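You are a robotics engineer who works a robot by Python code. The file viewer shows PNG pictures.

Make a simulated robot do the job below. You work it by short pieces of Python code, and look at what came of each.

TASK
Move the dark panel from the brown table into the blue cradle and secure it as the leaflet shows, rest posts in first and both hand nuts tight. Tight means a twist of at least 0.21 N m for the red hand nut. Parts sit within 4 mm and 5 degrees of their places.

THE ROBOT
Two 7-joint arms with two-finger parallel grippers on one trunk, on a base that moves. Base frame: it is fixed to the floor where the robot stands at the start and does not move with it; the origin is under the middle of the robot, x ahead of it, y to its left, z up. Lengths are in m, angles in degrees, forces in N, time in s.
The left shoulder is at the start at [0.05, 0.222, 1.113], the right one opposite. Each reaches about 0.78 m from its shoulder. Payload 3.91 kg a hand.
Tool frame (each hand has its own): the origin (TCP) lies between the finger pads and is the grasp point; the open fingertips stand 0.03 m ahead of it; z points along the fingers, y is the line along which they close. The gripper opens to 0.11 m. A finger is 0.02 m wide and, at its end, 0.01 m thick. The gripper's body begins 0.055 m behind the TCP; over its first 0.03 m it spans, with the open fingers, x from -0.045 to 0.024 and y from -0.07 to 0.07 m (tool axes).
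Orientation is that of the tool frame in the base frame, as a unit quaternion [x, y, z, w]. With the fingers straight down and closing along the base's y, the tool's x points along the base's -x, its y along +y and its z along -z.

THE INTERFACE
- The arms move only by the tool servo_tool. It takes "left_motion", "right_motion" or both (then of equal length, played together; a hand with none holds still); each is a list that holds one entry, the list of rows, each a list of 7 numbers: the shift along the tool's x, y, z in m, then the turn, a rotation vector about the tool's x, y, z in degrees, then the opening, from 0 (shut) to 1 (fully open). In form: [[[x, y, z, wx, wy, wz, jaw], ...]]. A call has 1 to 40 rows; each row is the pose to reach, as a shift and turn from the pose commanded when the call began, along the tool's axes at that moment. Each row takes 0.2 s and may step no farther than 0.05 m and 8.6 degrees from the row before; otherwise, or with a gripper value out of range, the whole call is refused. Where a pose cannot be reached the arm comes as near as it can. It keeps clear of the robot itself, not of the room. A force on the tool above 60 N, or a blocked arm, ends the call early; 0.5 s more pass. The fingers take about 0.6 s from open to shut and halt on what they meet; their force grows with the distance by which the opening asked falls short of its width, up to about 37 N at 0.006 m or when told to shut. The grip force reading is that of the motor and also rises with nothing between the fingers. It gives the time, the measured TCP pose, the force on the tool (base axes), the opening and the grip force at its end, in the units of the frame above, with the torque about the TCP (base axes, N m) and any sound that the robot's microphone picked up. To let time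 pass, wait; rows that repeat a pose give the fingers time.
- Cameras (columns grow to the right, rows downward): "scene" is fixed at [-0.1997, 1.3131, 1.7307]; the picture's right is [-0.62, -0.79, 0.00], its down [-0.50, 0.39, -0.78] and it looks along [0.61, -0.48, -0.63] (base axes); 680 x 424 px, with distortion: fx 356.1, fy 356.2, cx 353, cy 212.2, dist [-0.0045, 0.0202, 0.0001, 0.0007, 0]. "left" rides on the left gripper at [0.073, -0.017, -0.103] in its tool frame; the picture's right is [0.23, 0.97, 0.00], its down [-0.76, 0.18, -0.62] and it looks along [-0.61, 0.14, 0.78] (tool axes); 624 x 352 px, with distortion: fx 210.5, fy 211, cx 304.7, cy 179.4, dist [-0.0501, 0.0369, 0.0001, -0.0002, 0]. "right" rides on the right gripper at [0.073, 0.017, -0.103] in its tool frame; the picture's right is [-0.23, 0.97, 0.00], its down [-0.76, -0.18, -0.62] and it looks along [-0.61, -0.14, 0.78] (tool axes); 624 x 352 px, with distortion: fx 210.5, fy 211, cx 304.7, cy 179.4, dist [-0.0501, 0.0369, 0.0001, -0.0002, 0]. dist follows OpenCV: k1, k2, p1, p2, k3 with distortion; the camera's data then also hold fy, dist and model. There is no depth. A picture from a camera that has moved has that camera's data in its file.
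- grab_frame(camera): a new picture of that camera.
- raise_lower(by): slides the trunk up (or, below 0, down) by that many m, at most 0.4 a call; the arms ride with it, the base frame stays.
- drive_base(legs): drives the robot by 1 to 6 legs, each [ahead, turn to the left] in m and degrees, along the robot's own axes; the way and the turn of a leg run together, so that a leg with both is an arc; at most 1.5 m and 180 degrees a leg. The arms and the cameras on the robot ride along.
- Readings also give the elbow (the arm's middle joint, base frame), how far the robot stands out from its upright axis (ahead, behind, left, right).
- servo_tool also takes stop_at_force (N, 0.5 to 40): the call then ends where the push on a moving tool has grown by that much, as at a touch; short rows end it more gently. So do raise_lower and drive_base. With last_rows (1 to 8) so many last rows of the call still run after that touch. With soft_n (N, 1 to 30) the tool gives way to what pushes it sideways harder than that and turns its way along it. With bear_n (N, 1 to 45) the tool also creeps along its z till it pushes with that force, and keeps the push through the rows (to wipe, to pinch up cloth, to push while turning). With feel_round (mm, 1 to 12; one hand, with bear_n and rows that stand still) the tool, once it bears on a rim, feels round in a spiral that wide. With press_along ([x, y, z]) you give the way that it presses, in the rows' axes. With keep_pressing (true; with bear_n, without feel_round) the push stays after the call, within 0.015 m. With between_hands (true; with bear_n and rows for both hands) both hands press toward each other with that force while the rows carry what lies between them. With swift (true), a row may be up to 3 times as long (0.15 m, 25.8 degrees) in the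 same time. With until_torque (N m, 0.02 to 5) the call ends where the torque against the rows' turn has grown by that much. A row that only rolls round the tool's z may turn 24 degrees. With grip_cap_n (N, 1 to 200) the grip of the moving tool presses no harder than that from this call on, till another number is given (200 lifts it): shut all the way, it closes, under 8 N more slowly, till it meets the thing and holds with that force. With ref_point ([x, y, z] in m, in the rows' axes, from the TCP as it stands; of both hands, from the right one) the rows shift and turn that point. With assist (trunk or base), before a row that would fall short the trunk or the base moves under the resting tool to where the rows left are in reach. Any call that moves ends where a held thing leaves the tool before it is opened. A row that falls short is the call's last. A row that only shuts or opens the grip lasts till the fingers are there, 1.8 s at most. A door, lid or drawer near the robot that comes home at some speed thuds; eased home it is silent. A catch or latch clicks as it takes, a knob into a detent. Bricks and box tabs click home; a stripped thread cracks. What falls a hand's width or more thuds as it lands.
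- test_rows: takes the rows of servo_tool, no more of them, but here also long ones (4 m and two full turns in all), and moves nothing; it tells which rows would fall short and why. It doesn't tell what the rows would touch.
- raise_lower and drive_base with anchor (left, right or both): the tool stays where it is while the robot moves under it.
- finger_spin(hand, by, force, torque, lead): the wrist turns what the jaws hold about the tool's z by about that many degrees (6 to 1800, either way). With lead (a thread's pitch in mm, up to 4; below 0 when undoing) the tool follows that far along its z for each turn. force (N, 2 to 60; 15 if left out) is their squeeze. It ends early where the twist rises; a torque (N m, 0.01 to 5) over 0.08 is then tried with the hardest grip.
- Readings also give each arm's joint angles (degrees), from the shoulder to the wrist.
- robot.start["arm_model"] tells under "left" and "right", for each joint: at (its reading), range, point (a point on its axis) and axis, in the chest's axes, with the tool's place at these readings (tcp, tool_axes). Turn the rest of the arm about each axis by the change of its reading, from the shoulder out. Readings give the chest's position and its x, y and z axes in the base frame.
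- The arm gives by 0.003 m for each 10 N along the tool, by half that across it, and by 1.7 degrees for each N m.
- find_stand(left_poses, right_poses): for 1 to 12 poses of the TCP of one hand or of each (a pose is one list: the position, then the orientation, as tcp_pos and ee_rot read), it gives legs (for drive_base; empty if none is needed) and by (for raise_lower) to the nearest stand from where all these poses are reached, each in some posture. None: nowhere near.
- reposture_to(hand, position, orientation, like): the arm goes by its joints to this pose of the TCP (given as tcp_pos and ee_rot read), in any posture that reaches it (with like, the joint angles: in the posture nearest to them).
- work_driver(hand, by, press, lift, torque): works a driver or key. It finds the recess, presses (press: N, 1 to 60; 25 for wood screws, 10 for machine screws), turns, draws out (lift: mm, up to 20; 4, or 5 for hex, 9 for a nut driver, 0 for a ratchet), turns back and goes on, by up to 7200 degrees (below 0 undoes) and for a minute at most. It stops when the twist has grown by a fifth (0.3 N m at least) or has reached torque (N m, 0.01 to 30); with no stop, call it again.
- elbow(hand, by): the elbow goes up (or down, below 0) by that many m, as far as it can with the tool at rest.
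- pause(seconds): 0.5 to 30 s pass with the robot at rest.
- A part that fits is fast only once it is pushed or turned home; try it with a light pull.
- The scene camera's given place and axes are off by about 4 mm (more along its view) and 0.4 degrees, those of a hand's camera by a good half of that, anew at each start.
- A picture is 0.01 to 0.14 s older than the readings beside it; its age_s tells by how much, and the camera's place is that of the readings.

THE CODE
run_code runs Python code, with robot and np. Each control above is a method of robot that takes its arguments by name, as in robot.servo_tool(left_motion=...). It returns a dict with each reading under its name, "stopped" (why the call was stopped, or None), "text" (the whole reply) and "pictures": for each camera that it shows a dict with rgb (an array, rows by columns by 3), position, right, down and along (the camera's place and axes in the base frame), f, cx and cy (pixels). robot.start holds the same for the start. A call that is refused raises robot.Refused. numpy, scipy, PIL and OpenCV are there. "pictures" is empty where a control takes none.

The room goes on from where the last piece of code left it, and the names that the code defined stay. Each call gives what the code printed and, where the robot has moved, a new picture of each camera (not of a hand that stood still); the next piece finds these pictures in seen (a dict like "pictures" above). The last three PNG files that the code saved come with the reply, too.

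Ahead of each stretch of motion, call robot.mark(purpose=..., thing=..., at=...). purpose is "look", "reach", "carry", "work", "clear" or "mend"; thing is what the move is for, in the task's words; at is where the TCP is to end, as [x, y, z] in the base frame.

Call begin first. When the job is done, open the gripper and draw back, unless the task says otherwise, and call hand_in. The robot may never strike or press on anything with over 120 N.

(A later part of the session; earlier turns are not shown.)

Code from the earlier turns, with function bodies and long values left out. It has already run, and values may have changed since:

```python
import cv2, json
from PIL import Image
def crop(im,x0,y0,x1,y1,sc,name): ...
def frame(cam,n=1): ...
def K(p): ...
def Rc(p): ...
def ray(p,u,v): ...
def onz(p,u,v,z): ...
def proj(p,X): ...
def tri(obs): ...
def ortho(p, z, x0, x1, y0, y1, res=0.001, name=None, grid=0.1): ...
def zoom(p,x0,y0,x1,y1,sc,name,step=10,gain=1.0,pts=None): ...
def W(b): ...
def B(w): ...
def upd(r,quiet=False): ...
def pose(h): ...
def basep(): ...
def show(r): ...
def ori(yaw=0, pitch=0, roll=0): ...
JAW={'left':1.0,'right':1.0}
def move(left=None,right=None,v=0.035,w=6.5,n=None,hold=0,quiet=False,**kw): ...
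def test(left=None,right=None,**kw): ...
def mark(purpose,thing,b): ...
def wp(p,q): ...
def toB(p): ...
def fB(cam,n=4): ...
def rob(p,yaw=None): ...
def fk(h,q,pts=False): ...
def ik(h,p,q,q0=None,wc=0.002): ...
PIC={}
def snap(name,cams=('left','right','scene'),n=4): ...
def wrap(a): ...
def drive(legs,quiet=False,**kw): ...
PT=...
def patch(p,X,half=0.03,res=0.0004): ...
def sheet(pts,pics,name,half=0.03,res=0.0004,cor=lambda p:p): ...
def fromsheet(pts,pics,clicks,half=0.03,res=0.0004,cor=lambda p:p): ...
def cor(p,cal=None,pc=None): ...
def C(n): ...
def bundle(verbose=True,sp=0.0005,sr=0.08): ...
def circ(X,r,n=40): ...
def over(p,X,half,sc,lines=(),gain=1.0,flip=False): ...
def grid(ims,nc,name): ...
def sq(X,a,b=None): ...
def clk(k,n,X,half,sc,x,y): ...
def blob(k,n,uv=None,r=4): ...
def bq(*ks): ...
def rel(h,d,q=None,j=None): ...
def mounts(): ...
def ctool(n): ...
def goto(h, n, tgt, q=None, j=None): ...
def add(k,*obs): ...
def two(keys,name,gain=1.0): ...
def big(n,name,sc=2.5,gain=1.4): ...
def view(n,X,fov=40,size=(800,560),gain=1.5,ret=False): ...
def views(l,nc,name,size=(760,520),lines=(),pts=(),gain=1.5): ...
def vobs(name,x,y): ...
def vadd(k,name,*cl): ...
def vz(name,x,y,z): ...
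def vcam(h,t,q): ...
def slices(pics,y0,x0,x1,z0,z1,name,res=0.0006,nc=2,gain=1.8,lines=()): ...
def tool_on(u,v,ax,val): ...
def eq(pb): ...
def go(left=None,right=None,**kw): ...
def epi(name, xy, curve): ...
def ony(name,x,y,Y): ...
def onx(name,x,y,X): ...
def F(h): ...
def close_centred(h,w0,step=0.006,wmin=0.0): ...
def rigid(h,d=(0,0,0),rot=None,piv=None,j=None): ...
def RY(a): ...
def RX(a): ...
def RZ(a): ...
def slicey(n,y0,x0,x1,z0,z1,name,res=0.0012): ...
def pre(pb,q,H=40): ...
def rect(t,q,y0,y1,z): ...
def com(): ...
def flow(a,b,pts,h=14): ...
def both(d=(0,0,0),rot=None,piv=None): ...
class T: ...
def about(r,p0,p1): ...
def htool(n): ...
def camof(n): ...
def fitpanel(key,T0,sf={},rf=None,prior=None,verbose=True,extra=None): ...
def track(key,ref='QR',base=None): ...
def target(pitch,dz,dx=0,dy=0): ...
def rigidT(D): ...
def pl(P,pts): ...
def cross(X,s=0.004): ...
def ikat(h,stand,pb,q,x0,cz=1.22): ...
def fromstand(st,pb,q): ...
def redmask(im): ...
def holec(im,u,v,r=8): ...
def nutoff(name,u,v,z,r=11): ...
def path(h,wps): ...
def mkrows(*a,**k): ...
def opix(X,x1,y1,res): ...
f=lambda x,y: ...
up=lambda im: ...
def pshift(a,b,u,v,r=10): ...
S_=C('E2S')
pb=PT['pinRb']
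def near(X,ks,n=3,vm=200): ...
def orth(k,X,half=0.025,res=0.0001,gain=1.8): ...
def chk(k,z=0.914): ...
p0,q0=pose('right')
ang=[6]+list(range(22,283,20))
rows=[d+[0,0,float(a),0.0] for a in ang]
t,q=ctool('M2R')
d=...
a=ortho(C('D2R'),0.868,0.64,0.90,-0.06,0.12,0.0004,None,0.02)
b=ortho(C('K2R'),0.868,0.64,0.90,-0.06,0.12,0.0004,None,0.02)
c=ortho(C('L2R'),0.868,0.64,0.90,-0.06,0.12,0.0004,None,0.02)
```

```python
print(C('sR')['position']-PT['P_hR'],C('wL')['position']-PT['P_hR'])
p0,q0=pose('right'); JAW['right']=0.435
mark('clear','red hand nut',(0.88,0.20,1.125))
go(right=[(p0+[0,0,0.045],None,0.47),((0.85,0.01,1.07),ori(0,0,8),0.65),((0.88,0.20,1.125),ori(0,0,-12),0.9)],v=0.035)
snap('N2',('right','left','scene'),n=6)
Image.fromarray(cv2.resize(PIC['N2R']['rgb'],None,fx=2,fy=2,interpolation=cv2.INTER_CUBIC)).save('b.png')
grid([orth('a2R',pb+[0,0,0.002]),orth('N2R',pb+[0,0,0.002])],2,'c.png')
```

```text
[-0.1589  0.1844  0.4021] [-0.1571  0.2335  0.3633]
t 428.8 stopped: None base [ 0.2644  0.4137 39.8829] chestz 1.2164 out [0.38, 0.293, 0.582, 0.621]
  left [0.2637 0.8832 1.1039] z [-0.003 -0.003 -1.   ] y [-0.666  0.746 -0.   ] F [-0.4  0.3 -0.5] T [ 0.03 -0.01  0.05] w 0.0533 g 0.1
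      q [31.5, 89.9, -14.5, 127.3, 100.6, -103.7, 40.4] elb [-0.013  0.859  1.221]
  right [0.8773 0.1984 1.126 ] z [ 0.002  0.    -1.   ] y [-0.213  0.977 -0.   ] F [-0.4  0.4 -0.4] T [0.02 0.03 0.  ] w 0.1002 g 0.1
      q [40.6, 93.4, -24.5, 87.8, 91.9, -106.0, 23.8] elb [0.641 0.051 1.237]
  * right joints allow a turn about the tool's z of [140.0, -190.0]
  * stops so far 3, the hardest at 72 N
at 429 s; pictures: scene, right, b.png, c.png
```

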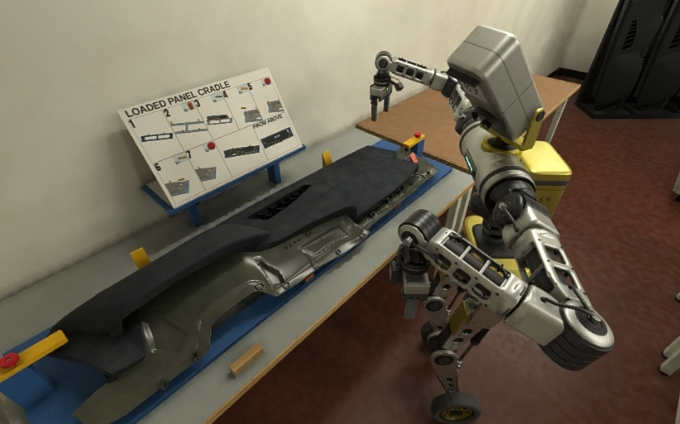

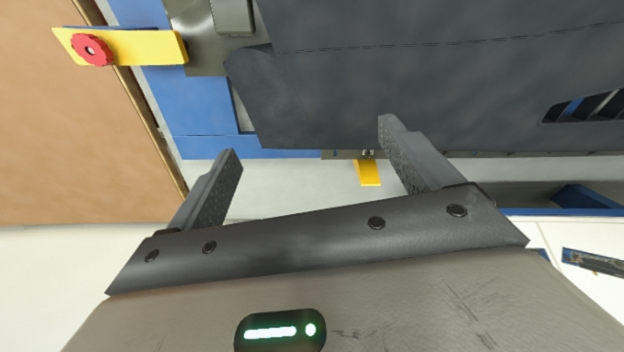

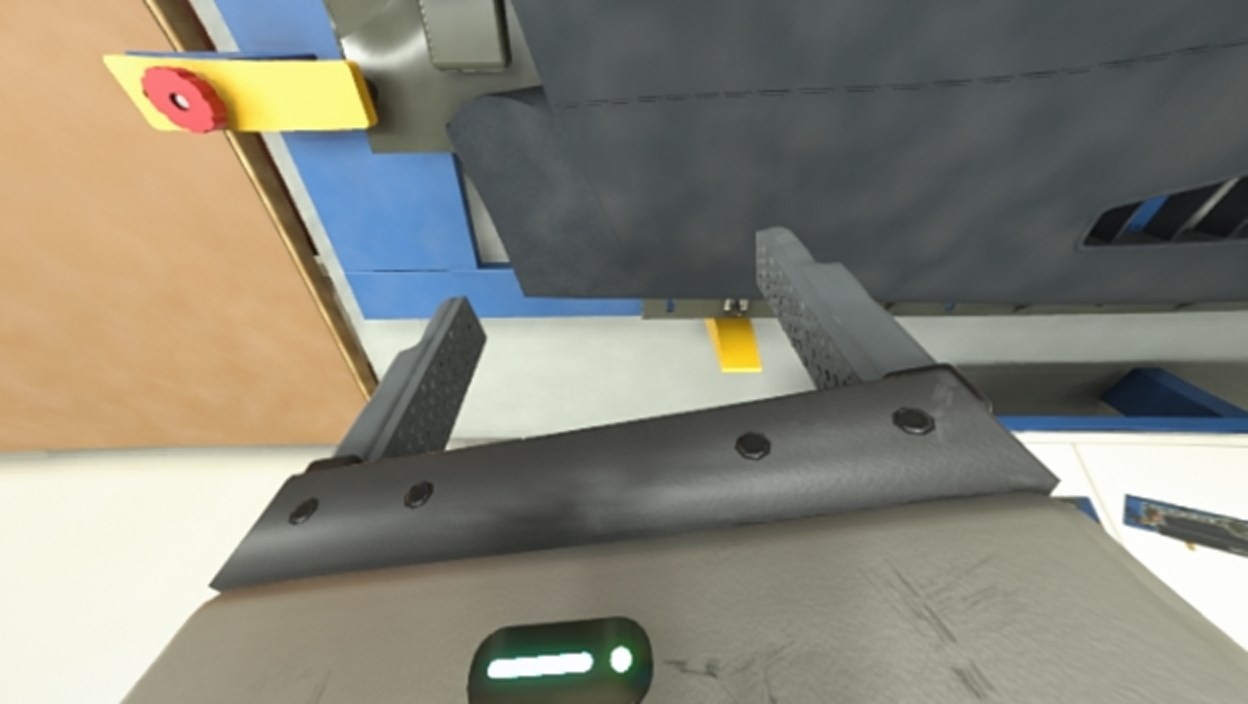

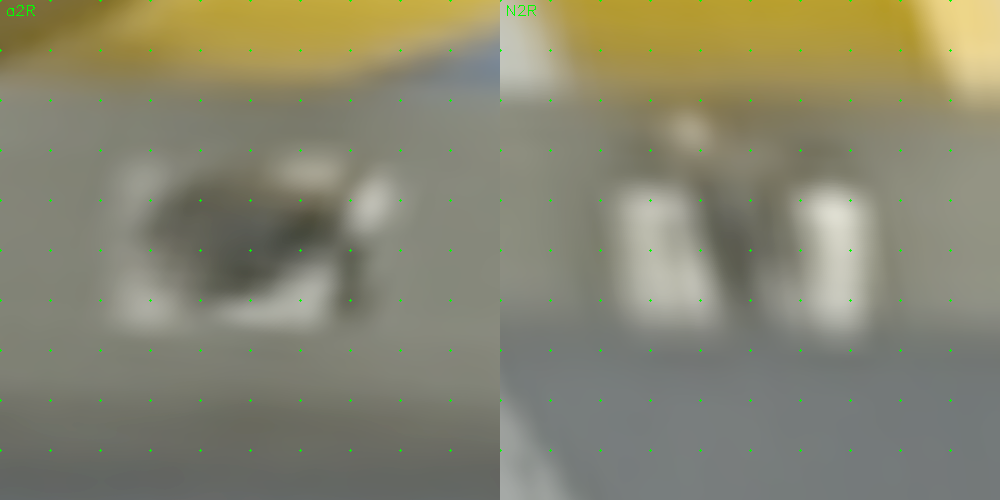

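```python
cr=lambda k:cv2.resize(PIC[k]['rgb'][325:400,0:80],None,fx=7,fy=7,interpolation=cv2.INTER_CUBIC)
d_=np.clip(np.abs(cr('v2S').astype(int)-cr('N2S').astype(int))*6,0,255).astype(np.uint8)
grid([cr('v2S'),cr('N2S'),d_],3,'b.png')
a=PIC['0S']['rgb']; b=PIC['N2S']['rgb']
up=lambda im:cv2.resize((255*(im/255.)**0.75).astype(np.uint8),None,fx=2,fy=2,interpolation=cv2.INTER_CUBIC)
Image.fromarray(np.vstack([up(a),up(b)])).save('c.png')
```

```text
at 429 s; pictures: b.png, c.png
```

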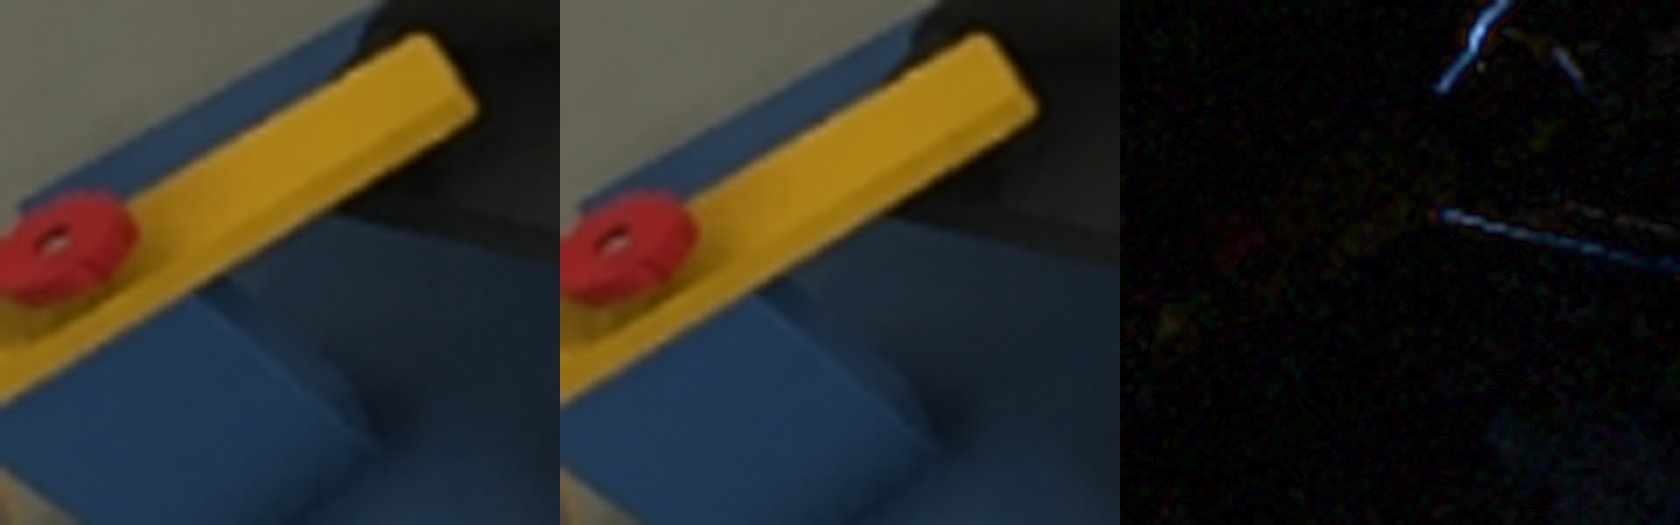

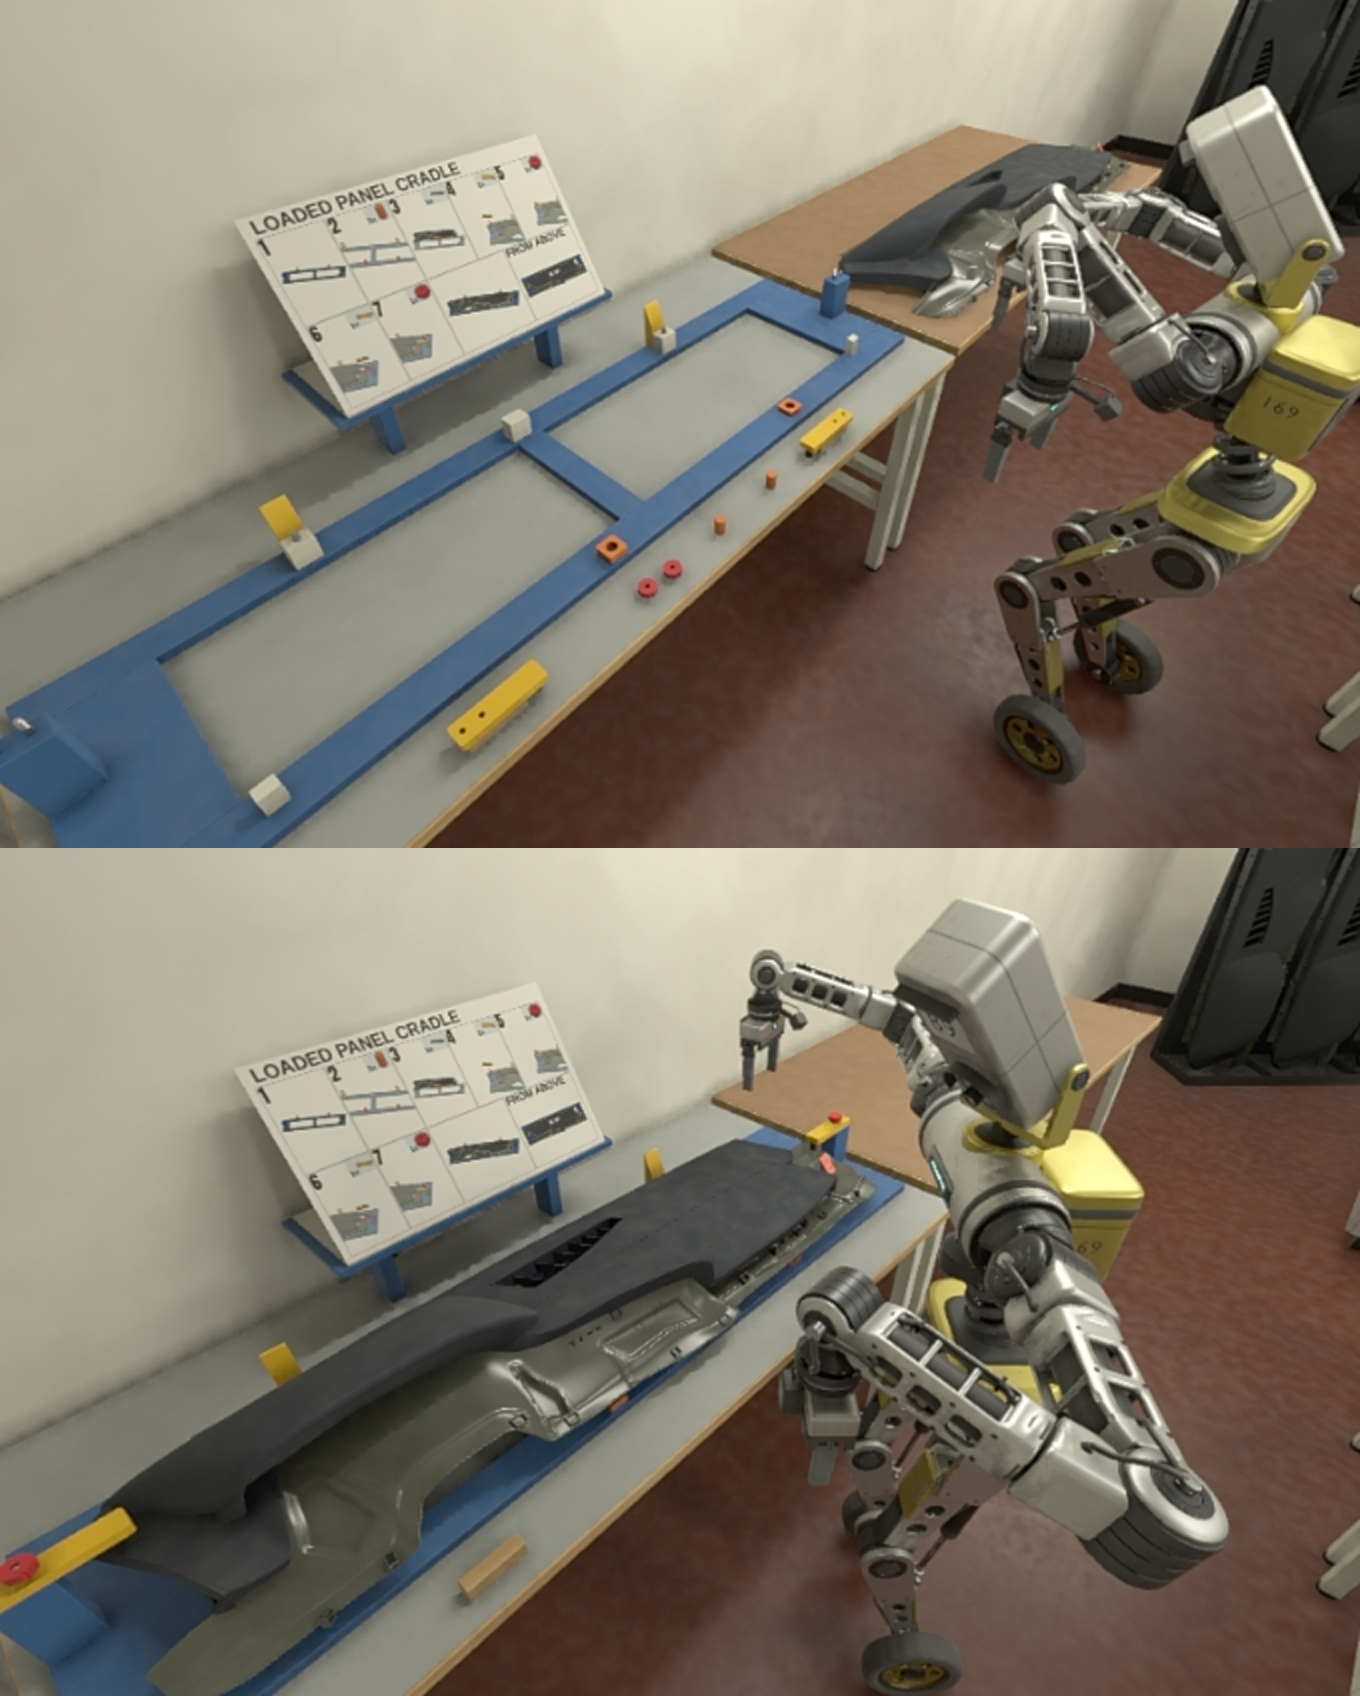

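Request:
hand_in()

```text
Handed in.
```

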